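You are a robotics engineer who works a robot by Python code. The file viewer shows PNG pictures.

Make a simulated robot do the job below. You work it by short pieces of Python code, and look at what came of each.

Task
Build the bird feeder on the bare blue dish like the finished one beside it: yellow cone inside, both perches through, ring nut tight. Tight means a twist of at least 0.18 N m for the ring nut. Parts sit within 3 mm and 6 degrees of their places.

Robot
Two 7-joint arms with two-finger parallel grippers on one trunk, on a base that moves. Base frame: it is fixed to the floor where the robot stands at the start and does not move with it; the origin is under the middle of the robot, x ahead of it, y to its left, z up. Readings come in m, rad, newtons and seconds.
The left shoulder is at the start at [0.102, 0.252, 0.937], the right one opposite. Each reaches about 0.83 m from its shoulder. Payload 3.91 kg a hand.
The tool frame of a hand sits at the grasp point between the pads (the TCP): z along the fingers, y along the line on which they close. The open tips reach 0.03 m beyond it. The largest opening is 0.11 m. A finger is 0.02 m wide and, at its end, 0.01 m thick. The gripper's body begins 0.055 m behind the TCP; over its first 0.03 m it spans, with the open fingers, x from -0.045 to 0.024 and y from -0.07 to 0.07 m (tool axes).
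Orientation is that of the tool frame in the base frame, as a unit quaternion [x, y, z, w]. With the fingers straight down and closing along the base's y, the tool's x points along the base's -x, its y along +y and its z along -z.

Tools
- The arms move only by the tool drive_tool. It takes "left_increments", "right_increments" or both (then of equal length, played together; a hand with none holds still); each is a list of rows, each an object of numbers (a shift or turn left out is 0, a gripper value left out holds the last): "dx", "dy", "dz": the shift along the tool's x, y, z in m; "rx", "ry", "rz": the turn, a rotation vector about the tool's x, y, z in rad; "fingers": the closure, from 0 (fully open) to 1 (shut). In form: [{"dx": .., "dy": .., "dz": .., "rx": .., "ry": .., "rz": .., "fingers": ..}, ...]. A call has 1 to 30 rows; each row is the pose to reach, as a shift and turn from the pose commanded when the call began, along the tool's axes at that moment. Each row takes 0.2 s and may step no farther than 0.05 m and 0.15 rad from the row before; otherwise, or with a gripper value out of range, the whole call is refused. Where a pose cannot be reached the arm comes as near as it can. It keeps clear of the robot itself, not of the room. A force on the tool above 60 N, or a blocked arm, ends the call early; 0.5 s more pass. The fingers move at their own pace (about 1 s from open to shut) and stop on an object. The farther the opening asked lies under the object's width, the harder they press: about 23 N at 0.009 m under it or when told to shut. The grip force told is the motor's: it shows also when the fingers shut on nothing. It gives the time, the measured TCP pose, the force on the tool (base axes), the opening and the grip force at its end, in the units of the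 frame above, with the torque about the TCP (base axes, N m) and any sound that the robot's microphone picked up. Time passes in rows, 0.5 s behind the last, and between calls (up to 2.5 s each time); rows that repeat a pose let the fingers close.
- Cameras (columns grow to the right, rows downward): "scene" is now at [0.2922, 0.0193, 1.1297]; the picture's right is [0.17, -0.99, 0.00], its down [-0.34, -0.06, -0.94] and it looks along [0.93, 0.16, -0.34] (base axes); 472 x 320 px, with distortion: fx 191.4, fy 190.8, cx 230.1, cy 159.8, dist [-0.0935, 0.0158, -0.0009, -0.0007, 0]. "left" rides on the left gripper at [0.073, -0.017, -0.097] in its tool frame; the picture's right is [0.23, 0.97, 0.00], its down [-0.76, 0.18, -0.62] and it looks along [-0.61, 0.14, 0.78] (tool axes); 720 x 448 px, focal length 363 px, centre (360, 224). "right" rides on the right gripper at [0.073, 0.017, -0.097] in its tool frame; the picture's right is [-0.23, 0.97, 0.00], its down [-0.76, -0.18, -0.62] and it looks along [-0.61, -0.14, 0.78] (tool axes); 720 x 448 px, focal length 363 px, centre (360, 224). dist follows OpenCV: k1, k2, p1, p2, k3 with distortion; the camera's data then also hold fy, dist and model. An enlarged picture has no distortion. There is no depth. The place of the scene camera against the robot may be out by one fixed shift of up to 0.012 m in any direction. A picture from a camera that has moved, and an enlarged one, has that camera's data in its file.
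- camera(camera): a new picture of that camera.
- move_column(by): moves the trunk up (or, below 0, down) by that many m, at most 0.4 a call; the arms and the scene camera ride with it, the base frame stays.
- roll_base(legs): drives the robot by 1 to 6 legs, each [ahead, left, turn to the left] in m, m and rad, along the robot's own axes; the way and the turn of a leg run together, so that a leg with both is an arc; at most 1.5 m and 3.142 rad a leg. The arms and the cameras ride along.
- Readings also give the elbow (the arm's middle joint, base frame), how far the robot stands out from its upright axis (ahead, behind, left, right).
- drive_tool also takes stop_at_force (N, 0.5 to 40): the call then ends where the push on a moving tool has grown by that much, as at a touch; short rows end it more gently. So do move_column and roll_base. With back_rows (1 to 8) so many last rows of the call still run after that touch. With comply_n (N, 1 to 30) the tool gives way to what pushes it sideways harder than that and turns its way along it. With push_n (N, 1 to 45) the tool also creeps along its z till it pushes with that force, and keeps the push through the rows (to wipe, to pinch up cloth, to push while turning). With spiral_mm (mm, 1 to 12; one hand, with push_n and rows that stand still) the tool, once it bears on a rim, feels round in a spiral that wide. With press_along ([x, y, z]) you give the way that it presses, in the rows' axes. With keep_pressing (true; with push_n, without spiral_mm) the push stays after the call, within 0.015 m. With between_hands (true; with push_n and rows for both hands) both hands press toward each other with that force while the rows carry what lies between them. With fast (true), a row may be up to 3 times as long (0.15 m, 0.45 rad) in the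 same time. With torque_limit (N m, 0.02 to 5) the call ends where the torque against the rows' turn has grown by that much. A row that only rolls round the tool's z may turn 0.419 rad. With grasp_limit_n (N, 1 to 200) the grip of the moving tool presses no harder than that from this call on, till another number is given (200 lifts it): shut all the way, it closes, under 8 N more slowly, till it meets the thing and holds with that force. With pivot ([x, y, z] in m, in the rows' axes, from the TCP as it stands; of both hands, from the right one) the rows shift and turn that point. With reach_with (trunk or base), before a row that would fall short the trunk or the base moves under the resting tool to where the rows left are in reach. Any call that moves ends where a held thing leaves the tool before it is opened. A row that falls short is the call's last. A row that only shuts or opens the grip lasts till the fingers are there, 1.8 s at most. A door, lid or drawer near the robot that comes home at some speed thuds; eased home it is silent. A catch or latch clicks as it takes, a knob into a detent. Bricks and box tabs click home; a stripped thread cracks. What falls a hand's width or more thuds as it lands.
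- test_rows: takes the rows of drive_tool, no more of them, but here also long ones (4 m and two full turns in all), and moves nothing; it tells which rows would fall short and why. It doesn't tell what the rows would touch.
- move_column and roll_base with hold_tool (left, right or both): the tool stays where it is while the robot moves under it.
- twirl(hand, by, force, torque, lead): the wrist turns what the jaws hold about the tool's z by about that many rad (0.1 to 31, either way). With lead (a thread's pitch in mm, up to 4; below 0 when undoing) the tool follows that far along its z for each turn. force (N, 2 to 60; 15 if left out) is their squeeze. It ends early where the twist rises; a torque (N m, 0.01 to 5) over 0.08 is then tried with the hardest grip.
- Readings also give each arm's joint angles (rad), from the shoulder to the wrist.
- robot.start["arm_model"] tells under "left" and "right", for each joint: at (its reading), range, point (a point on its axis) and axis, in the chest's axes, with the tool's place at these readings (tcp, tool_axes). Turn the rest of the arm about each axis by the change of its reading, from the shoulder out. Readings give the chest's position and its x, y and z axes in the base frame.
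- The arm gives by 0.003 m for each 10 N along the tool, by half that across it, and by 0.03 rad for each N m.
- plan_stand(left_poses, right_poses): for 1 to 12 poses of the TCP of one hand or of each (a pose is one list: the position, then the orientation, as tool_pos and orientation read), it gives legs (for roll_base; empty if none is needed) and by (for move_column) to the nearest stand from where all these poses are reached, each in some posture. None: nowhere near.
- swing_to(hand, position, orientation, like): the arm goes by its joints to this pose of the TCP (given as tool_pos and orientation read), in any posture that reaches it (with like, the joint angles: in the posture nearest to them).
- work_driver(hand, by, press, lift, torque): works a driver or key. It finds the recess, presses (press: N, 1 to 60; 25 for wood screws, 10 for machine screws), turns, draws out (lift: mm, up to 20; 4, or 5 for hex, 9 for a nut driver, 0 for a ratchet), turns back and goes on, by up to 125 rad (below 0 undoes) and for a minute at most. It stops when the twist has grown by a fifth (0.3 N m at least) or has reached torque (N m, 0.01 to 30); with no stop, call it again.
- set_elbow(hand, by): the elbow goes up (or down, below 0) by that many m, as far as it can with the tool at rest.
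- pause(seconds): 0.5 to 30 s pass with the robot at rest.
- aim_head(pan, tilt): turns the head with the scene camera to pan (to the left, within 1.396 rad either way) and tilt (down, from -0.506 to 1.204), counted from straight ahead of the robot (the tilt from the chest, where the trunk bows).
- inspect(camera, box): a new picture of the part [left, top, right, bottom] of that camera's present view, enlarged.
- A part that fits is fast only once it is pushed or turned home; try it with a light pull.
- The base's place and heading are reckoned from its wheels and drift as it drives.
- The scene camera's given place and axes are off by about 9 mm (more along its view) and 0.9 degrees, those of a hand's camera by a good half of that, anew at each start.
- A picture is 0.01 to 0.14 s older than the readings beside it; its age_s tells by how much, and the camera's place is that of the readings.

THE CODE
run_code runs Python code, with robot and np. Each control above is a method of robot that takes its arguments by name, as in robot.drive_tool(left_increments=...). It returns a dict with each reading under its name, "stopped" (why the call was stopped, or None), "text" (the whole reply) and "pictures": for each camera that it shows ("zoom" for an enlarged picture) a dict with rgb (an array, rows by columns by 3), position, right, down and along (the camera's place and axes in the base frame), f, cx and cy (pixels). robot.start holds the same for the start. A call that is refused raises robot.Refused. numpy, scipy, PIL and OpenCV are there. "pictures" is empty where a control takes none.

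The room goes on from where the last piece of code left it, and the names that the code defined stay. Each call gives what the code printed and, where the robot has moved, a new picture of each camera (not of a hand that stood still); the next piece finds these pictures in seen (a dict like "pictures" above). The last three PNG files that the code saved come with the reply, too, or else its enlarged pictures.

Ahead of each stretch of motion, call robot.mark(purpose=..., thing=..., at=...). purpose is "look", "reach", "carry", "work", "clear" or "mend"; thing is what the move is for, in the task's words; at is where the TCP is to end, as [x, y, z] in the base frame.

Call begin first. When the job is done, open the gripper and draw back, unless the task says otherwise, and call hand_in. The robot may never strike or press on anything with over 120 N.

Request:
begin()

```text
The code runs in /workdir/runs/start0.
time_s: 0.0
left_tool_pos: [0.4659, 0.3602, 1.1288]
left_orientation: [0.0, 1.0, 0.0, 0.0]
left_wrist_force: [-0.6, -0.4, 0.2]
left_wrist_torque: [0.0, -0.03, 0.02]
left_opening: 0.1102
left_grip_force: 0.0
left_joint angles: [0.374, 2.433, 0.775, 1.346, 2.358, -1.951, 0.414]
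left_elbow: [0.2017, 0.4539, 1.1847]
right_tool_pos: [0.4268, -0.0659, 1.1056]
right_orientation: [0.0, 1.0, 0.0, 0.0]
right_wrist_force: [0.0, -0.7, -0.5]
right_wrist_torque: [0.02, -0.01, 0.01]
right_opening: 0.1102
right_grip_force: 0.2
right_joint angles: [2.937, 0.311, -1.349, 1.456, -0.911, 2.011, -1.768]
right_elbow: [0.3524, -0.3258, 1.1493]
trunk travel left (down, up): [-0.197, 0.317]
robot x, y, heading: [0.0041, 0.0048, -0.0]
stands out: [0.515, 0.324, 0.531, 0.398]
chest position: [0.0869, 0.0003, 0.9501]
chest axes: [[0.7755, 0.0, -0.6314], [0.0, 1.0, 0.0], [0.6314, 0.0, 0.7755]]
head pan, tilt: [0.166, 0.351]
at 0 s; pictures: scene, right, left
```

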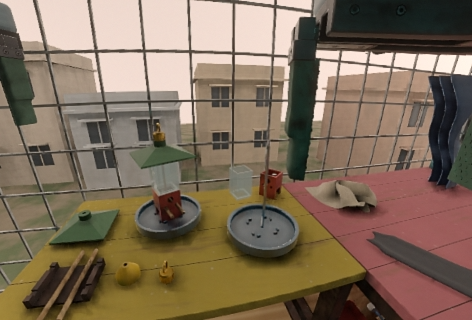

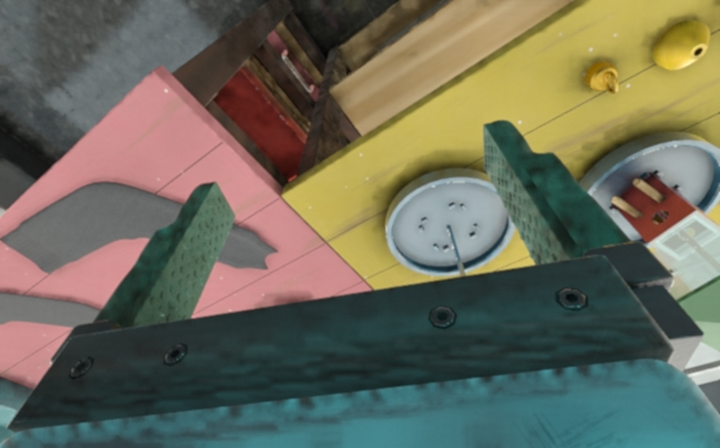

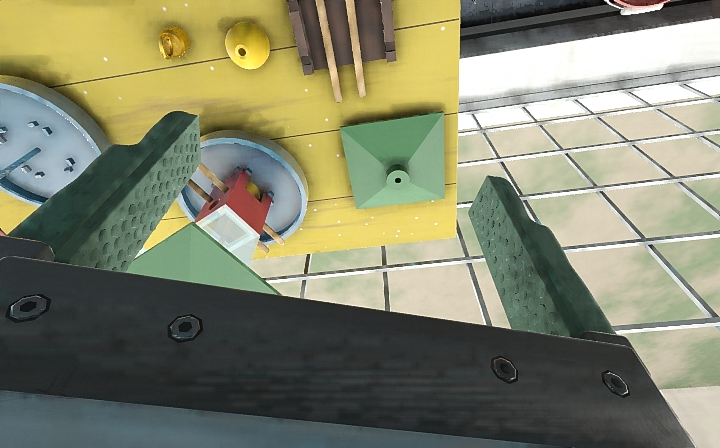

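```python
import json, cv2
from PIL import Image
print(robot.start.keys())
for k,v in robot.start['pictures'].items():
    print(k, {a:(b if a!='rgb' else b.shape) for a,b in v.items()})
print(robot.start['arm_model'])
def save(p,name,scale=1):
    im=Image.fromarray(np.asarray(p['rgb'] if isinstance(p,dict) else p).astype(np.uint8))
    if scale!=1: im=im.resize((int(im.width*scale),int(im.height*scale)),Image.LANCZOS)
    im.save(name)
Z={}
def zoom(cam,box,name=None):
    r=robot.inspect(camera=cam,box=box)
    p=r['pictures']['zoom']
    if name: Z[name]=p; save(p,name+'.png')
    return p
p=zoom('scene',[110,105,220,250],'z_fin')
print({a:(b if a!='rgb' else b.shape) for a,b in p.items()})
p=zoom('scene',[210,140,320,265],'z_dish')
p=zoom('scene',[10,195,190,320],'z_parts')
```

```text
dict_keys(['stopped', 'text', 'time_s', 'left_tool_pos', 'left_orientation', 'left_wrist_force', 'left_wrist_torque', 'left_opening', 'left_grip_force', 'left_joint angles', 'left_elbow', 'right_tool_pos', 'right_orientation', 'right_wrist_force', 'right_wrist_torque', 'right_opening', 'right_grip_force', 'right_joint angles', 'right_elbow', 'trunk travel left (down, up)', 'robot x, y, heading', 'stands out', 'chest position', 'chest axes', 'head pan, tilt', 'pictures', 'arm_model'])
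scene {'position': array([0.2922, 0.0193, 1.1297]), 'right': array([ 0.1658, -0.9862,  0.    ]), 'down': array([-0.3381, -0.0569, -0.9394]), 'along': array([ 0.9264,  0.1558, -0.3429]), 'f': 191.4, 'cx': 230.1, 'cy': 159.8, 'fy': 190.8, 'dist': array([-0.0935,  0.0158, -0.0009, -0.0007,  0.    ]), 'model': 'radial', 'age_s': 0.032, 'rgb': (320, 472, 3)}
right {'position': array([ 0.3533, -0.0486,  1.2018]), 'right': array([2.270e-01, 9.739e-01, 1.000e-04]), 'down': array([ 0.7618, -0.1776,  0.623 ]), 'along': array([ 0.6068, -0.1414, -0.7822]), 'f': 363.2, 'cx': 360.0, 'cy': 224.0, 'age_s': 0.047, 'rgb': (448, 720, 3)}
left {'position': array([0.3927, 0.3447, 1.2258]), 'right': array([-0.2275,  0.9738, -0.001 ]), 'down': array([0.7612, 0.1785, 0.6234]), 'along': array([ 0.6073,  0.1411, -0.7819]), 'f': 363.2, 'cx': 360.0, 'cy': 224.0, 'age_s': 0.022, 'rgb': (448, 720, 3)}
{'left': {'at': [0.37437, 2.43351, 0.77475, 1.34582, 2.35724, -1.95163, 0.41417], 'range': [[-1.15192, 2.96706], [-0.40143, 2.56563], [-2.56563, 2.56563], [0.03491, 2.51327], [-2.86234, 2.86234], [-2.00713, 2.00713], [-3.00197, 3.00197]], 'point': [[0.02, 0.182, 0.0], [0.02, 0.252, 0.0], [-0.0077, 0.3169, 0.0706], [-0.0575, 0.4525, 0.2558], [-0.0272, 0.4384, 0.353], [0.0614, 0.3605, 0.5254], [0.0962, 0.3605, 0.4828]], 'axis': [[0.0, -1.0, 0.0], [0.9308, 0.0, 0.3656], [0.2777, -0.6504, -0.707], [0.821, 0.5428, -0.1768], [-0.4243, 0.3729, -0.8252], [-0.3113, -0.9158, -0.2538], [-0.6317, -0.0001, 0.7753]], 'slides': [False, False, False, False, False, False, False], 'tcp': [0.1814, 0.3605, 0.3781], 'tool_axes': [[-0.7753, -0.0008, -0.6317], [-0.0007, 1.0, -0.0004], [0.6317, 0.0001, -0.7753]]}, 'right': {'at': [2.93669, 0.31084, -1.34966, 1.4563, -0.91036, 2.00992, -1.76767], 'range': [[-1.15192, 2.96706],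 [-0.40143, 2.56563], [-2.56563, 2.56563], [0.03491, 2.51327], [-2.86234, 2.86234], [-2.00713, 2.00713], [-3.00197, 3.00197]], 'point': [[0.02, -0.182, 0.0], [0.02, -0.252, 0.0], [0.0393, -0.2825, 0.0931], [0.0799, -0.3259, 0.3203], [0.0733, -0.2509, 0.3903], [0.046, -0.0655, 0.4825], [0.0807, -0.0655, 0.4398]], 'axis': [[0.0, -1.0, 0.0], [0.9791, 0.0, -0.2035], [0.1938, -0.3058, 0.9322], [-0.9689, -0.2087, 0.1329], [-0.1308, 0.8879, 0.4411], [-0.7603, 0.1957, -0.6193], [0.6314, -0.0006, -0.7754]], 'slides': [False, False, False, False, False, False, False], 'tcp': [0.166, -0.0656, 0.3351], 'tool_axes': [[-0.7754, 0.0001, -0.6314], [0.0005, 1.0, -0.0004], [0.6314, -0.0006, -0.7754]]}}
{'position': array([0.2922, 0.0193, 1.1297]), 'right': array([ 0.1658, -0.9862,  0.    ]), 'down': array([-0.3381, -0.0569, -0.9394]), 'along': array([ 0.9264,  0.1558, -0.3429]), 'f': 397.9, 'cx': 378.8, 'cy': 119.0, 'age_s': 0.032, 'rgb': (319, 472, 3)}
at 0 s; pictures: z_fin.png, z_dish.png, z_parts.png
```

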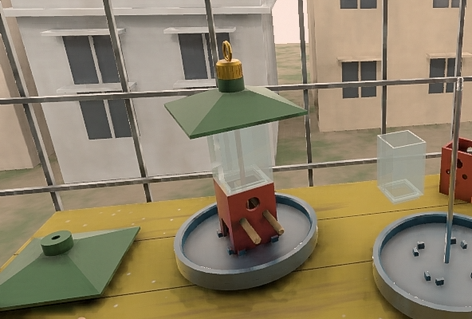

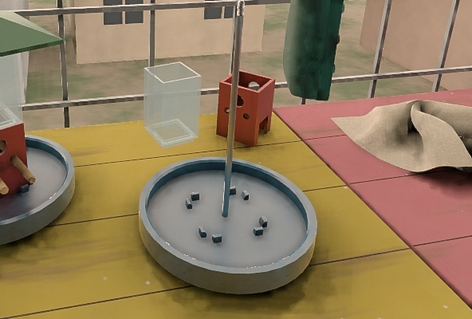

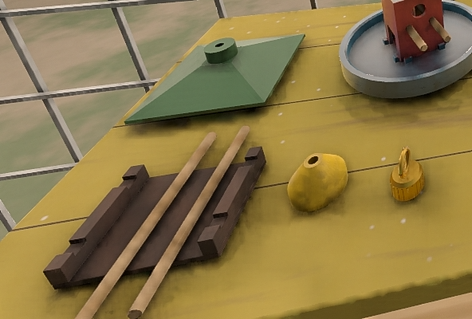

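```python
def zs(cam,box,name,scale=2):
    p=zoom(cam,box); Z[name]=p; save(p,name+'.png',scale); print(name,p['rgb'].shape,p['f'],p['cx'],p['cy']); return p
zs('scene',[130,175,208,235],'a1')
zs('scene',[218,155,296,208],'a2')
zs('scene',[222,198,306,260],'a3')
```

```text
a1 (319, 472, 3) 963.0 553.6 -76.8
a2 (319, 472, 3) 1127.8 73.9 28.4
a3 (319, 472, 3) 917.0 65.8 -184.5
at 0 s; pictures: a1.png, a2.png, a3.png
```

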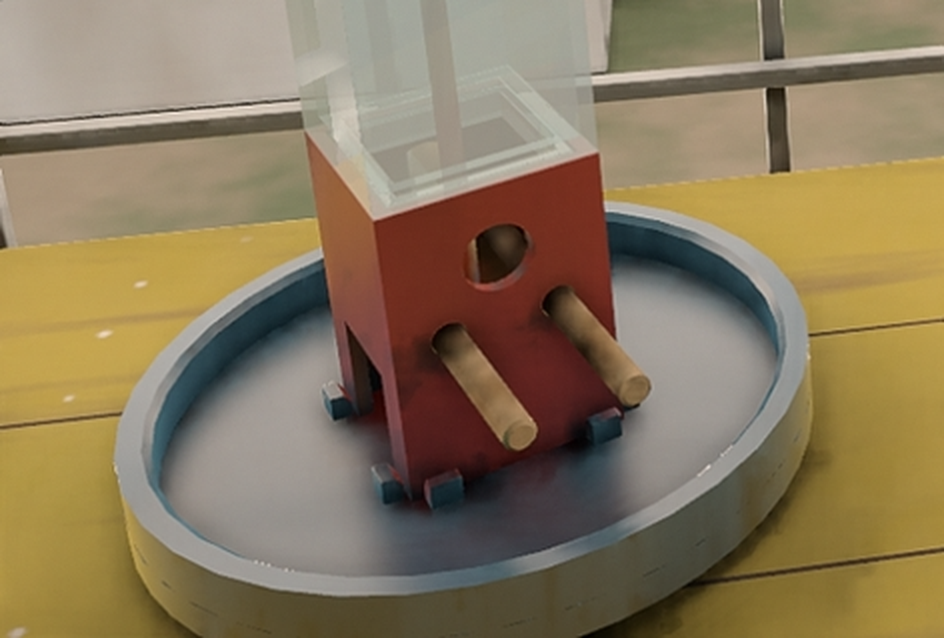

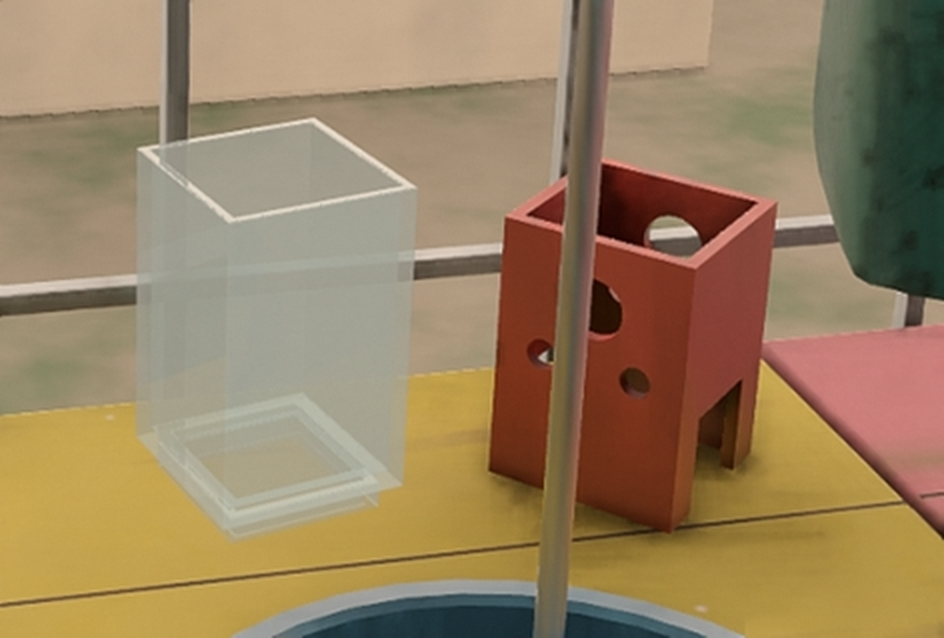

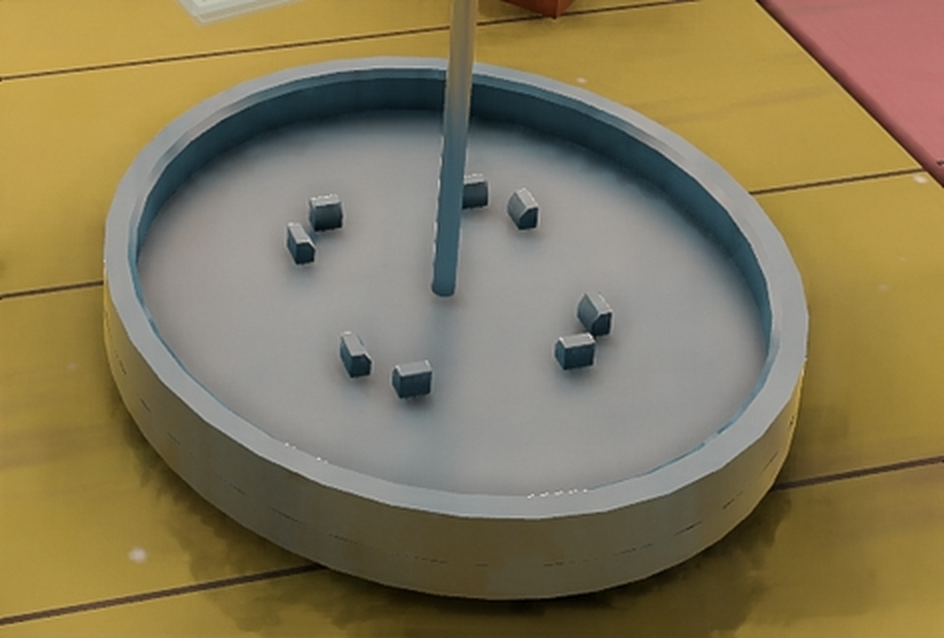

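```python
zs('left',[160,120,340,270],'b1',1.5)
zs('left',[140,0,300,100],'b2',1.5)
zs('right',[370,160,540,290],'b3',1.5)
```

```text
b1 (448, 720, 3) 1084.6 688.5 310.6
b2 (448, 720, 3) 1626.9 987.2 1003.5
b3 (448, 720, 3) 1251.5 32.6 220.6
at 0 s; pictures: b1.png, b2.png, b3.png
```

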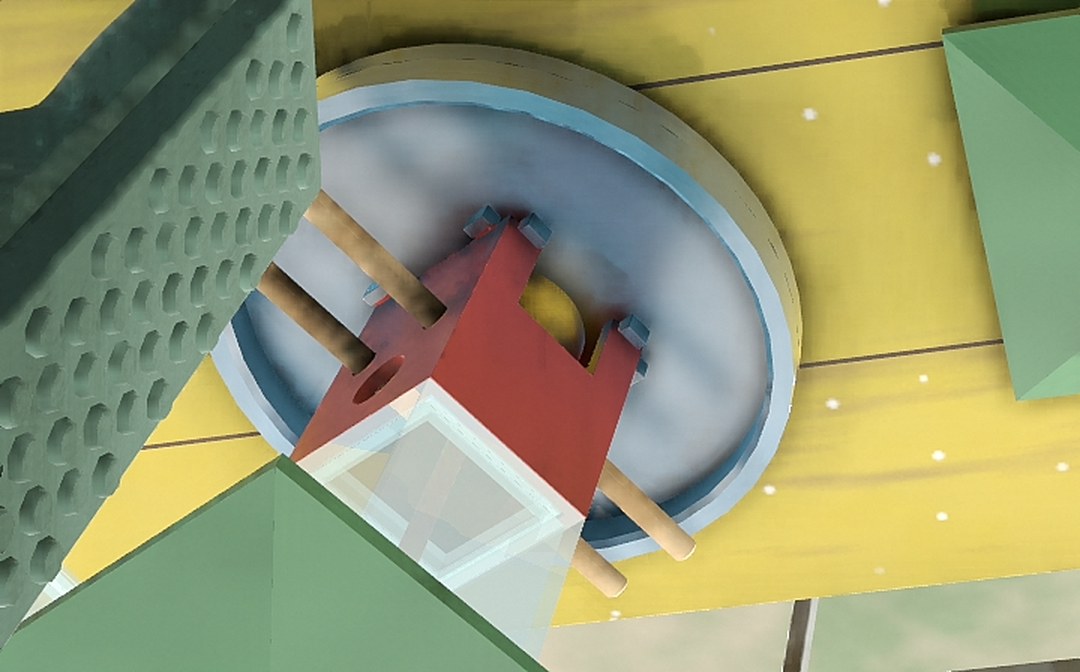

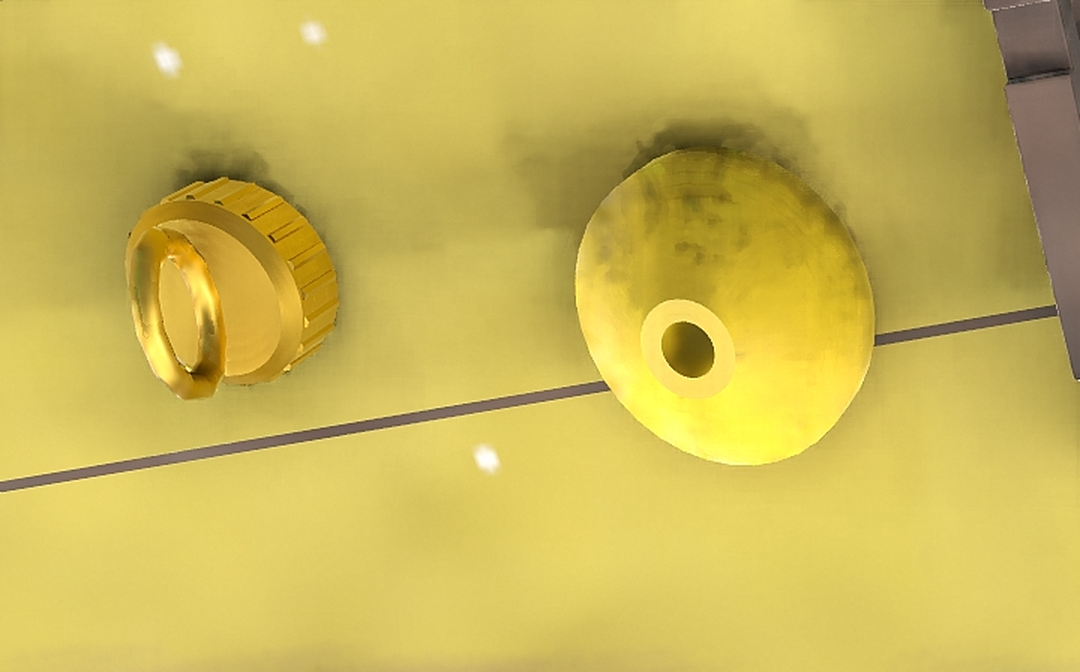

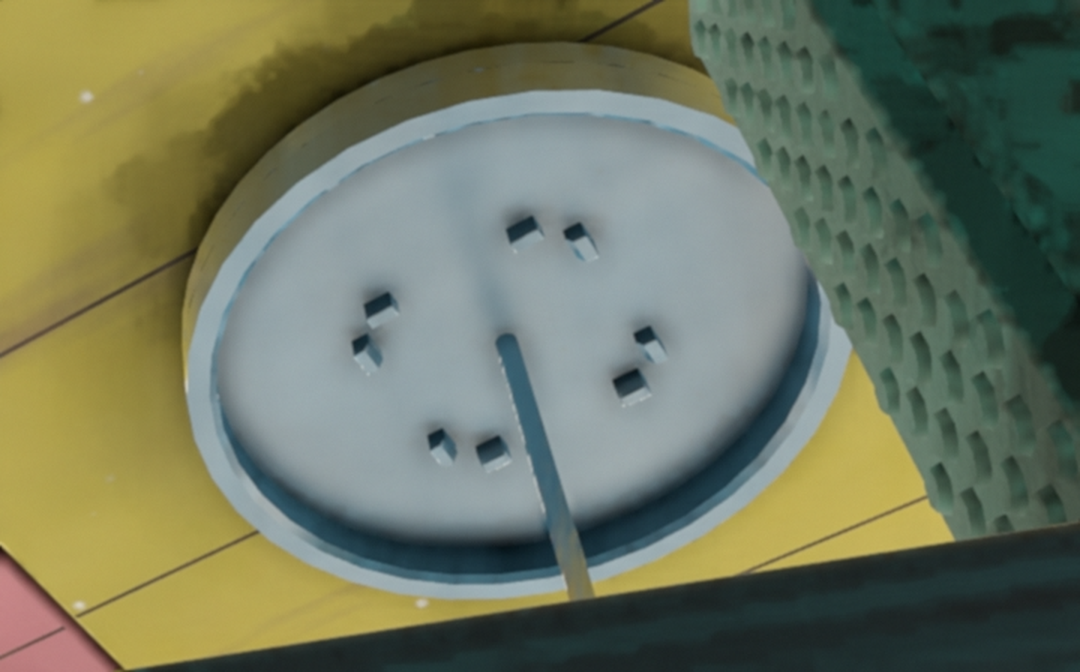

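```python
zs('scene',[120,110,200,170],'a4')
zs('scene',[215,70,325,230],'a5')
zs('scene',[20,240,130,320],'a6')
```

```text
a4 (319, 472, 3) 979.4 605.2 264.5
a5 (319, 472, 3) 364.8 155.9 179.2
a6 (319, 472, 3) 596.3 776.8 -262.2
at 0 s; pictures: a4.png, a5.png, a6.png
```

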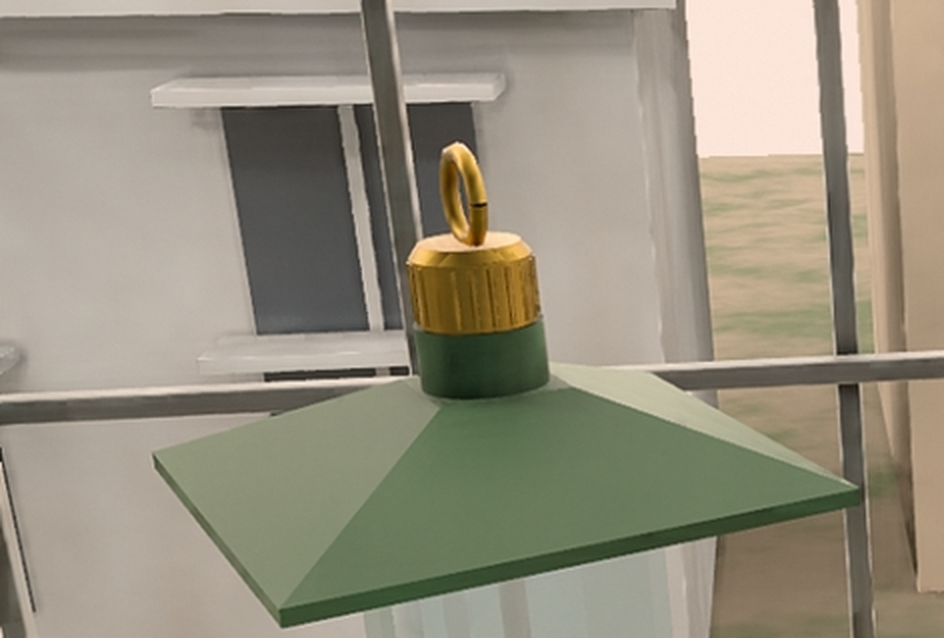

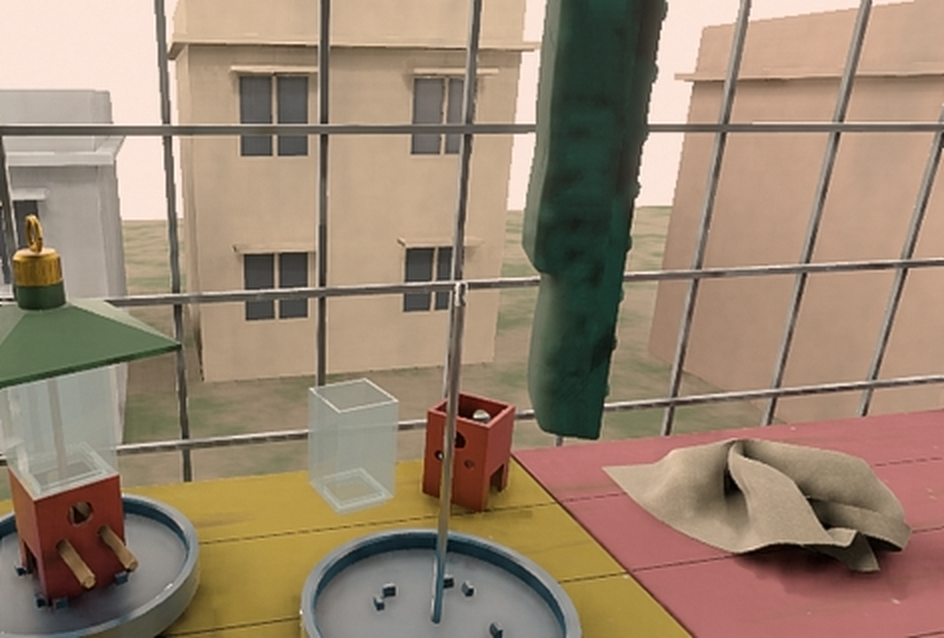

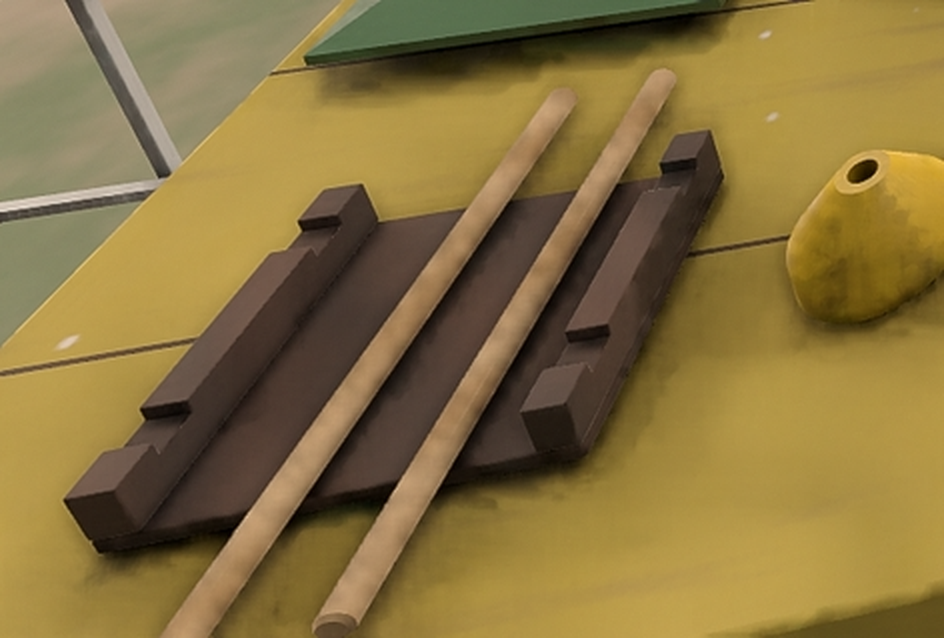

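```python
zs('left',[320,100,470,220],'b4',1.5)
zs('left',[270,0,430,110],'b5',1.5)
zs('left',[0,70,160,220],'b6',1.5)
```

```text
b4 (448, 720, 3) 1355.8 229.3 462.9
b5 (448, 720, 3) 1479.0 400.7 912.3
b6 (448, 720, 3) 1084.6 1075.2 459.9
at 0 s; pictures: b4.png, b5.png, b6.png
```

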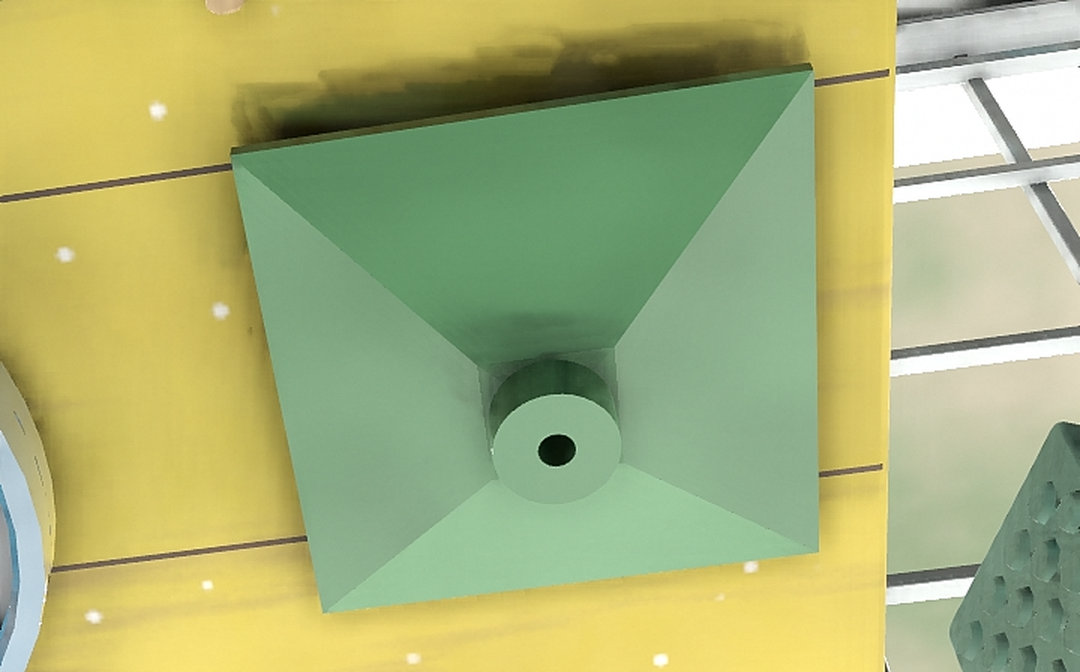

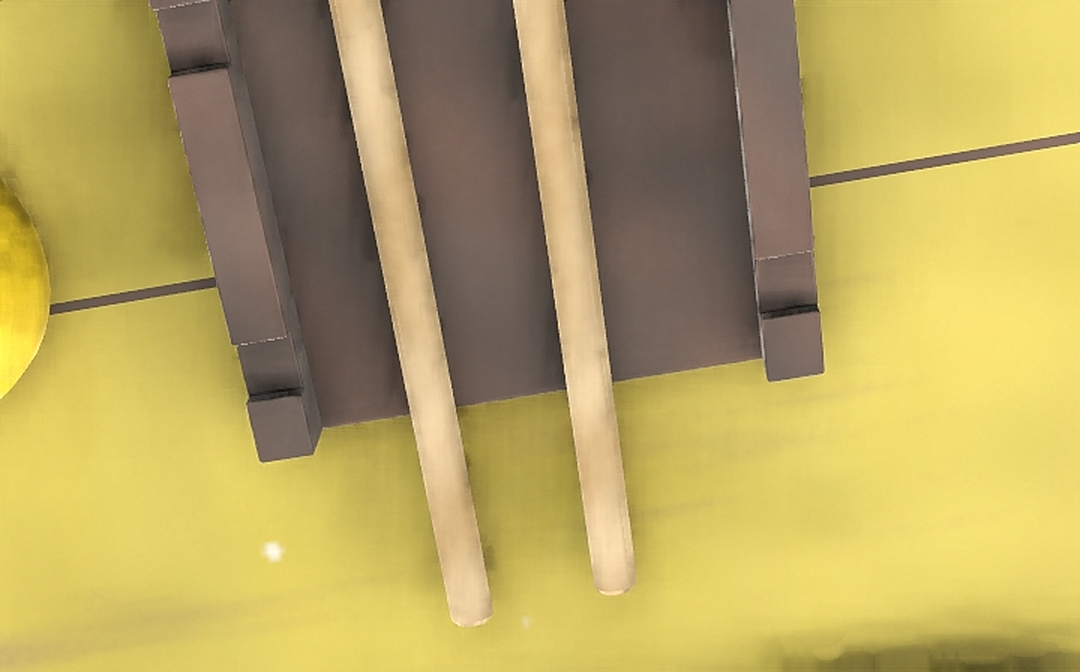

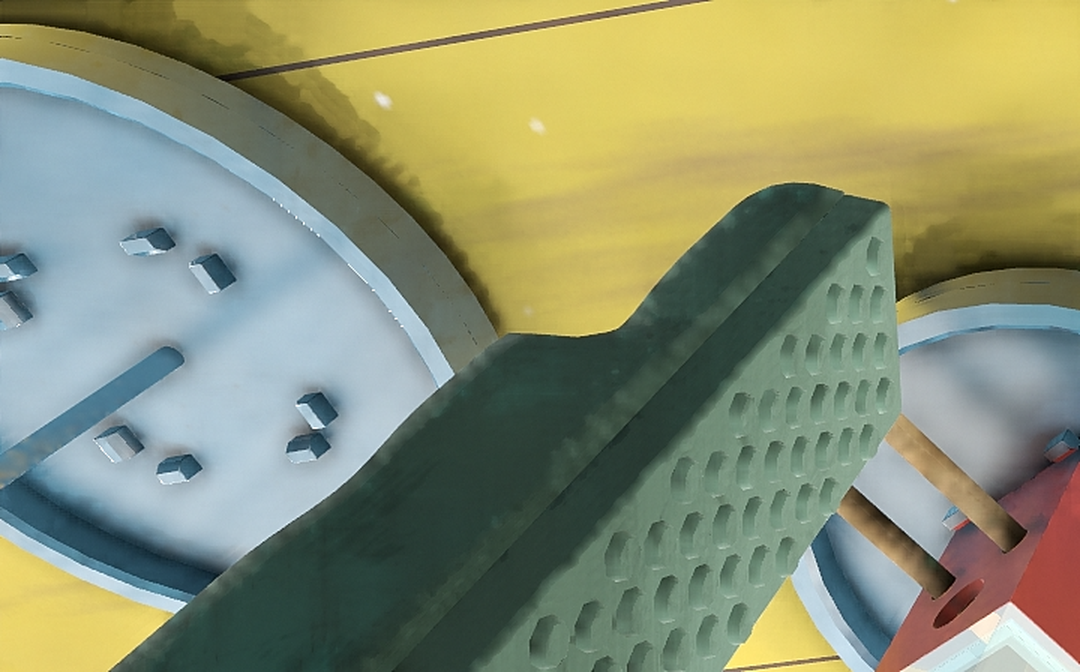

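```python
from scipy.spatial.transform import Rotation as Rot
from scipy.optimize import least_squares
np.set_printoptions(precision=4,suppress=True,linewidth=150)
def ray(p,u,v,s=1):
    u=(u+0.5)/s-0.5; v=(v+0.5)/s-0.5
    x=(u-p['cx'])/p['f']; y=(v-p['cy'])/p.get('fy',p['f'])
    if 'dist' in p and p['dist'] is not None:
        K=np.array([[p['f'],0,p['cx']],[0,p['fy'],p['cy']],[0,0,1.]])
        x,y=cv2.undistortPoints(np.array([[[u,v]]],float),K,np.array(p['dist'],float))[0,0]
    d=np.array(p['along'])+x*np.array(p['right'])+y*np.array(p['down'])
    return np.array(p['position'],float), d/np.linalg.norm(d)
def tri(*rays):
    A=np.zeros((3,3));b=np.zeros(3)
    for o,d in rays:
        M=np.eye(3)-np.outer(d,d);A+=M;b+=M@o
    X=np.linalg.solve(A,b)
    return X,[round(float(np.linalg.norm((np.eye(3)-np.outer(d,d))@(X-o)))*1000,1) for o,d in rays]
def onz(r,z):
    o,d=r; return o+d*(z-o[2])/d[2]
def proj(p,X,s=1):
    X=np.asarray(X,float)-p['position']
    z=X@p['along']; u=p['cx']+p['f']*(X@p['right'])/z; v=p['cy']+p.get('fy',p['f'])*(X@p['down'])/z
    return np.stack([(u+0.5)*s-0.5,(v+0.5)*s-0.5],-1)
A=lambda n,u,v: ray(Z[n],u,v,2)
B=lambda n,u,v: ray(Z[n],u,v,1.5)
print('rod base',tri(A('a3',443,291),B('b3',506,342),B('b6',174,356)))
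print('rod base LR',tri(B('b3',506,342),B('b6',174,356)))
print('cone top',tri(A('a6',862,171),B('b2',687,349)))
print('cone top LR',tri(ray(robot.start['pictures']['right'],699,51),B('b2',687,349)))
print('roof top',tri(ray(Z['z_parts'],219,45),B('b4',556,450)))
print('roof c',tri(ray(Z['z_parts'],125,122),B('b4',812,68)))
print('roof c',tri(ray(Z['z_parts'],265,102),B('b4',232,153)))
print('roof c',tri(ray(Z['z_parts'],304,35),B('b4',325,612)))
print('fin housing top corner',tri(A('a1',376,220),B('b1',431,378)))
print('fin housing top corner',tri(A('a1',305,133),B('b1',585,518)))
print('fin housing top corner',tri(A('a1',598,153),B('b1',296,462)))
print('spot',tri(A('a6',772,117),B('b5',273,551)))
print('spot',tri(A('a6',766,35),B('b4',157,110)))
```

```text
rod base (array([0.6889, 0.0009, 0.8092]), [4.3, 1.9, 2.8])
rod base LR (array([ 0.69  , -0.001 ,  0.8099]), [0.9, 0.9])
cone top (array([0.5068, 0.251 , 0.8326]), [3.0, 3.0])
cone top LR (array([0.5118, 0.2481, 0.8262]), [0.2, 0.2])
roof top (array([0.6057, 0.4422, 0.8501]), [2.5, 2.5])
roof c (array([0.5263, 0.4765, 0.8135]), [2.1, 2.1])
roof c (array([0.572 , 0.3628, 0.8135]), [2.1, 2.1])
roof c (array([0.686 , 0.4095, 0.8118]), [3.0, 3.0])
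fin housing top corner (array([0.6543, 0.253 , 0.8942]), [2.5, 2.5])
fin housing top corner (array([0.6915, 0.2932, 0.894 ]), [2.9, 2.9])
fin housing top corner (array([0.6944, 0.2168, 0.8914]), [0.6, 0.6])
spot (array([0.5407, 0.317 , 0.8027]), [2.8, 2.8])
spot (array([0.5704, 0.3457, 0.8024]), [2.6, 2.6])
at 0 s; pictures: none, as the robot has not moved
```

```python
import time
t=time.time()
zs('scene',[108,250,186,295],'a7')
zs('scene',[235,115,305,165],'a8')
zs('right',[570,5,720,105],'b7',1.5)
print(time.time()-t)
print({k:v for k,v in robot.start.items() if k not in('pictures','arm_model','text')})
r=robot.camera(camera='left'); print(r.keys()); print(r['text'])
```

```text
a7 (319, 472, 3) 1029.0 715.2 -488.8
a8 (319, 472, 3) 1193.8 -17.7 285.7
b7 (448, 720, 3) 1626.9 -892.8 981.1
3.7923240661621094
{'stopped': None, 'time_s': 0.0, 'left_tool_pos': [0.4659, 0.3602, 1.1288], 'left_orientation': [0.0, 1.0, 0.0, 0.0], 'left_wrist_force': [-0.6, -0.4, 0.2], 'left_wrist_torque': [0.0, -0.03, 0.02], 'left_opening': 0.1102, 'left_grip_force': 0.0, 'left_joint angles': [0.374, 2.433, 0.775, 1.346, 2.358, -1.951, 0.414], 'left_elbow': [0.2017, 0.4539, 1.1847], 'right_tool_pos': [0.4268, -0.0659, 1.1056], 'right_orientation': [0.0, 1.0, 0.0, 0.0], 'right_wrist_force': [0.0, -0.7, -0.5], 'right_wrist_torque': [0.02, -0.01, 0.01], 'right_opening': 0.1102, 'right_grip_force': 0.2, 'right_joint angles': [2.937, 0.311, -1.349, 1.456, -0.911, 2.011, -1.768], 'right_elbow': [0.3524, -0.3258, 1.1493], 'trunk travel left (down, up)': [-0.197, 0.317], 'robot x, y, heading': [0.0041, 0.0048, -0.0], 'stands out': [0.515, 0.324, 0.531, 0.398], 'chest position': [0.0869, 0.0003, 0.9501], 'chest axes': [[0.7755, 0.0, -0.6314], [0.0, 1.0, 0.0], [0.6314, 0.0, 0.7755]], 'head pan, tilt':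 [0.166, 0.351]}
dict_keys(['stopped', 'text', 'taken', 'pictures'])
taken
at 0 s; pictures: a7.png, a8.png, b7.png
```

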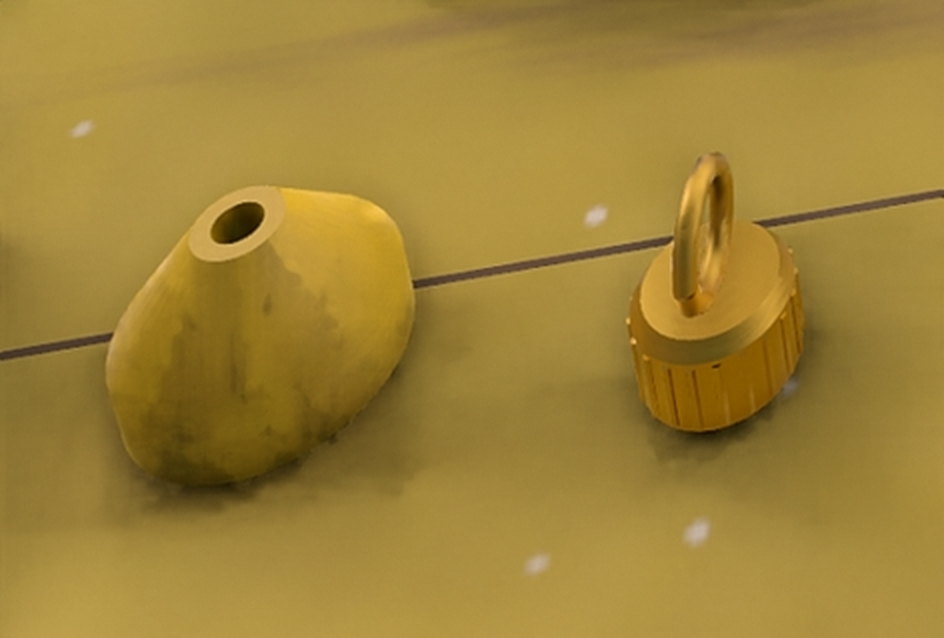

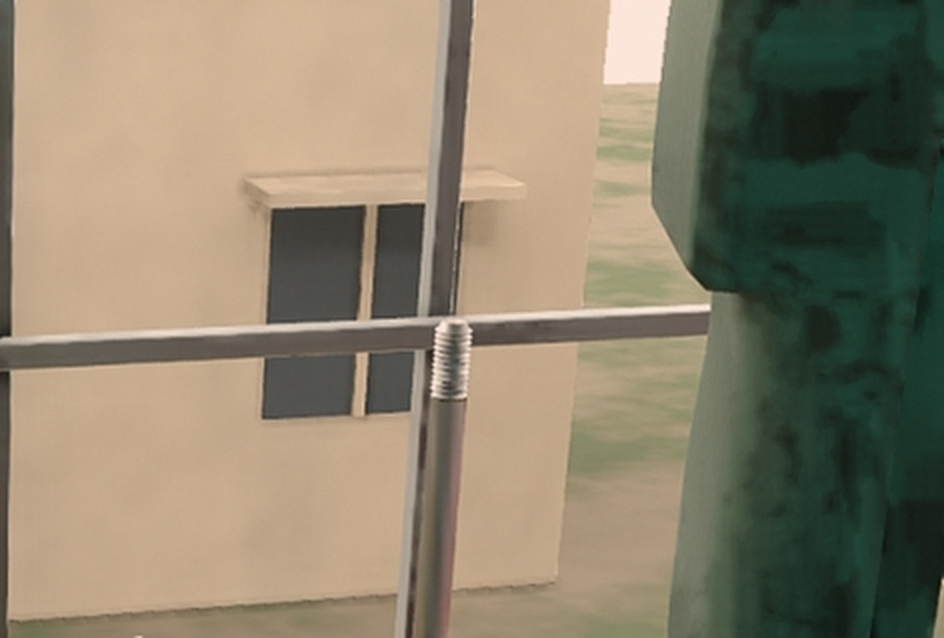

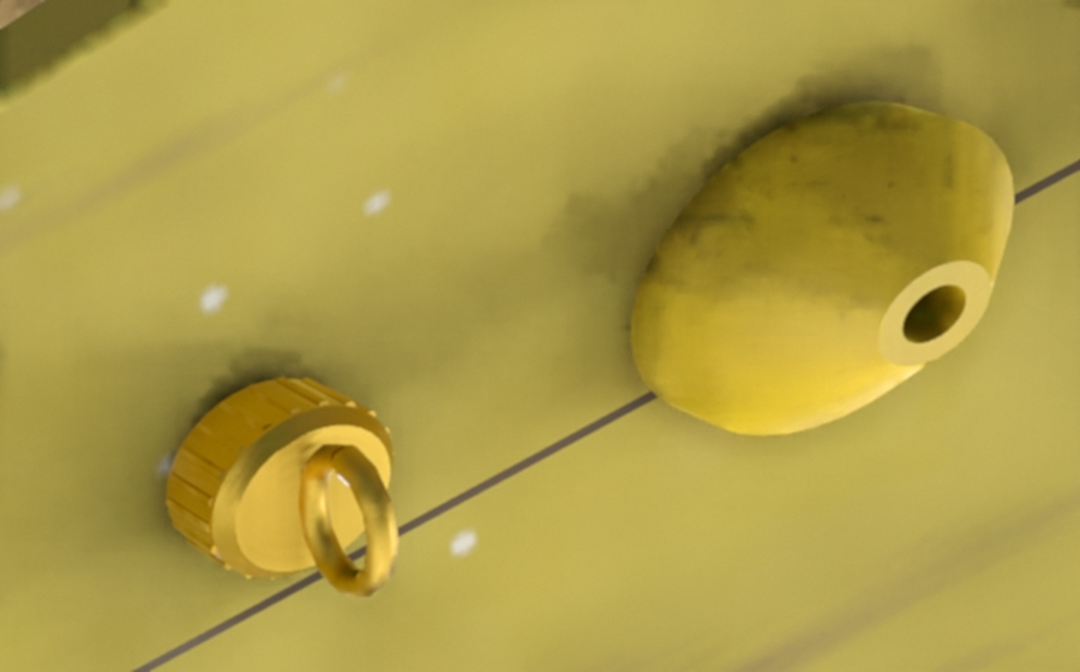

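```python
def ray(p,u,v,s=1):
    u=u/s; v=v/s
    x=(u-p['cx'])/p['f']; y=(v-p['cy'])/p.get('fy',p['f'])
    d=np.array(p['along'])+x*np.array(p['right'])+y*np.array(p['down'])
    return np.array(p['position'],float), d/np.linalg.norm(d)
def proj(p,X,s=1):
    X=np.asarray(X,float)-p['position']
    z=X@p['along']; u=p['cx']+p['f']*(X@p['right'])/z; v=p['cy']+p.get('fy',p['f'])*(X@p['down'])/z
    return np.stack([u*s,v*s],-1)
M={}
def mosaic(cam,name,k=3,box=None):
    W,H=(472,320) if cam=='scene' else (720,448)
    if box is None: box=[0,0,W,H]
    tw,th=W/k,H/k
    ov=0.9 if cam=='scene' else 1.0
    nx=max(1,int(np.ceil((box[2]-box[0]-tw)/(tw*ov)-1e-6))+1); ny=max(1,int(np.ceil((box[3]-box[1]-th)/(th*ov)-1e-6))+1)
    tiles=[]
    for y in np.linspace(box[1],max(box[1],box[3]-th),ny):
        for x in np.linspace(box[0],max(box[0],box[2]-tw),nx):
            x=min(x,W-tw); y=min(y,H-th)
            tiles.append(zoom(cam,[int(x),int(y),int(min(W,np.ceil(x+tw))),int(min(H,np.ceil(y+th)))]))
    f=(191.4 if cam=='scene' else 363.2)*k
    x0=min(-t['cx']/t['f'] for t in tiles); x1=max((t['rgb'].shape[1]-t['cx'])/t['f'] for t in tiles)
    y0=min(-t['cy']/t['f'] for t in tiles); y1=max((t['rgb'].shape[0]-t['cy'])/t['f'] for t in tiles)
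    w=int((x1-x0)*f); h=int((y1-y0)*f); cx=-x0*f; cy=-y0*f
    acc=np.zeros((h,w,3),np.float32); ws=np.zeros((h,w),np.float32)
    for t in tiles:
        s=f/t['f']
        Mx=np.array([[s,0,cx-s*t['cx']+0.5*s-0.5],[0,s,cy-s*t['cy']+0.5*s-0.5]])
        im=cv2.warpAffine(t['rgb'].astype(np.float32),Mx,(w,h),flags=cv2.INTER_LINEAR,borderMode=cv2.BORDER_REPLICATE)
        m=cv2.warpAffine(np.ones(t['rgb'].shape[:2],np.float32),Mx,(w,h),flags=cv2.INTER_LINEAR)
        m=m+1e-3*cv2.dilate(m,np.ones((5,5)))
        acc+=im*m[...,None]; ws+=m
    p={k_:np.array(tiles[0][k_],float) for k_ in('position','right','down','along')}
    p.update(f=f,cx=cx,cy=cy,rgb=(acc/np.maximum(ws,1e-6)[...,None]).clip(0,255).astype(np.uint8),cam=cam,name=name)
    M[name]=p
    return p
for cam,k in(('scene',4),('left',3),('right',3)):
    p=mosaic(cam,cam[0]+'0',k,box=[0,100,400,320] if cam=='scene' else None); print(p['rgb'].shape); save(p,cam[0]+'0.png',0.7)
```

```text
(1034, 1868, 3)
(1344, 2160, 3)
(1344, 2160, 3)
at 0 s; pictures: s0.png, l0.png, r0.png
```

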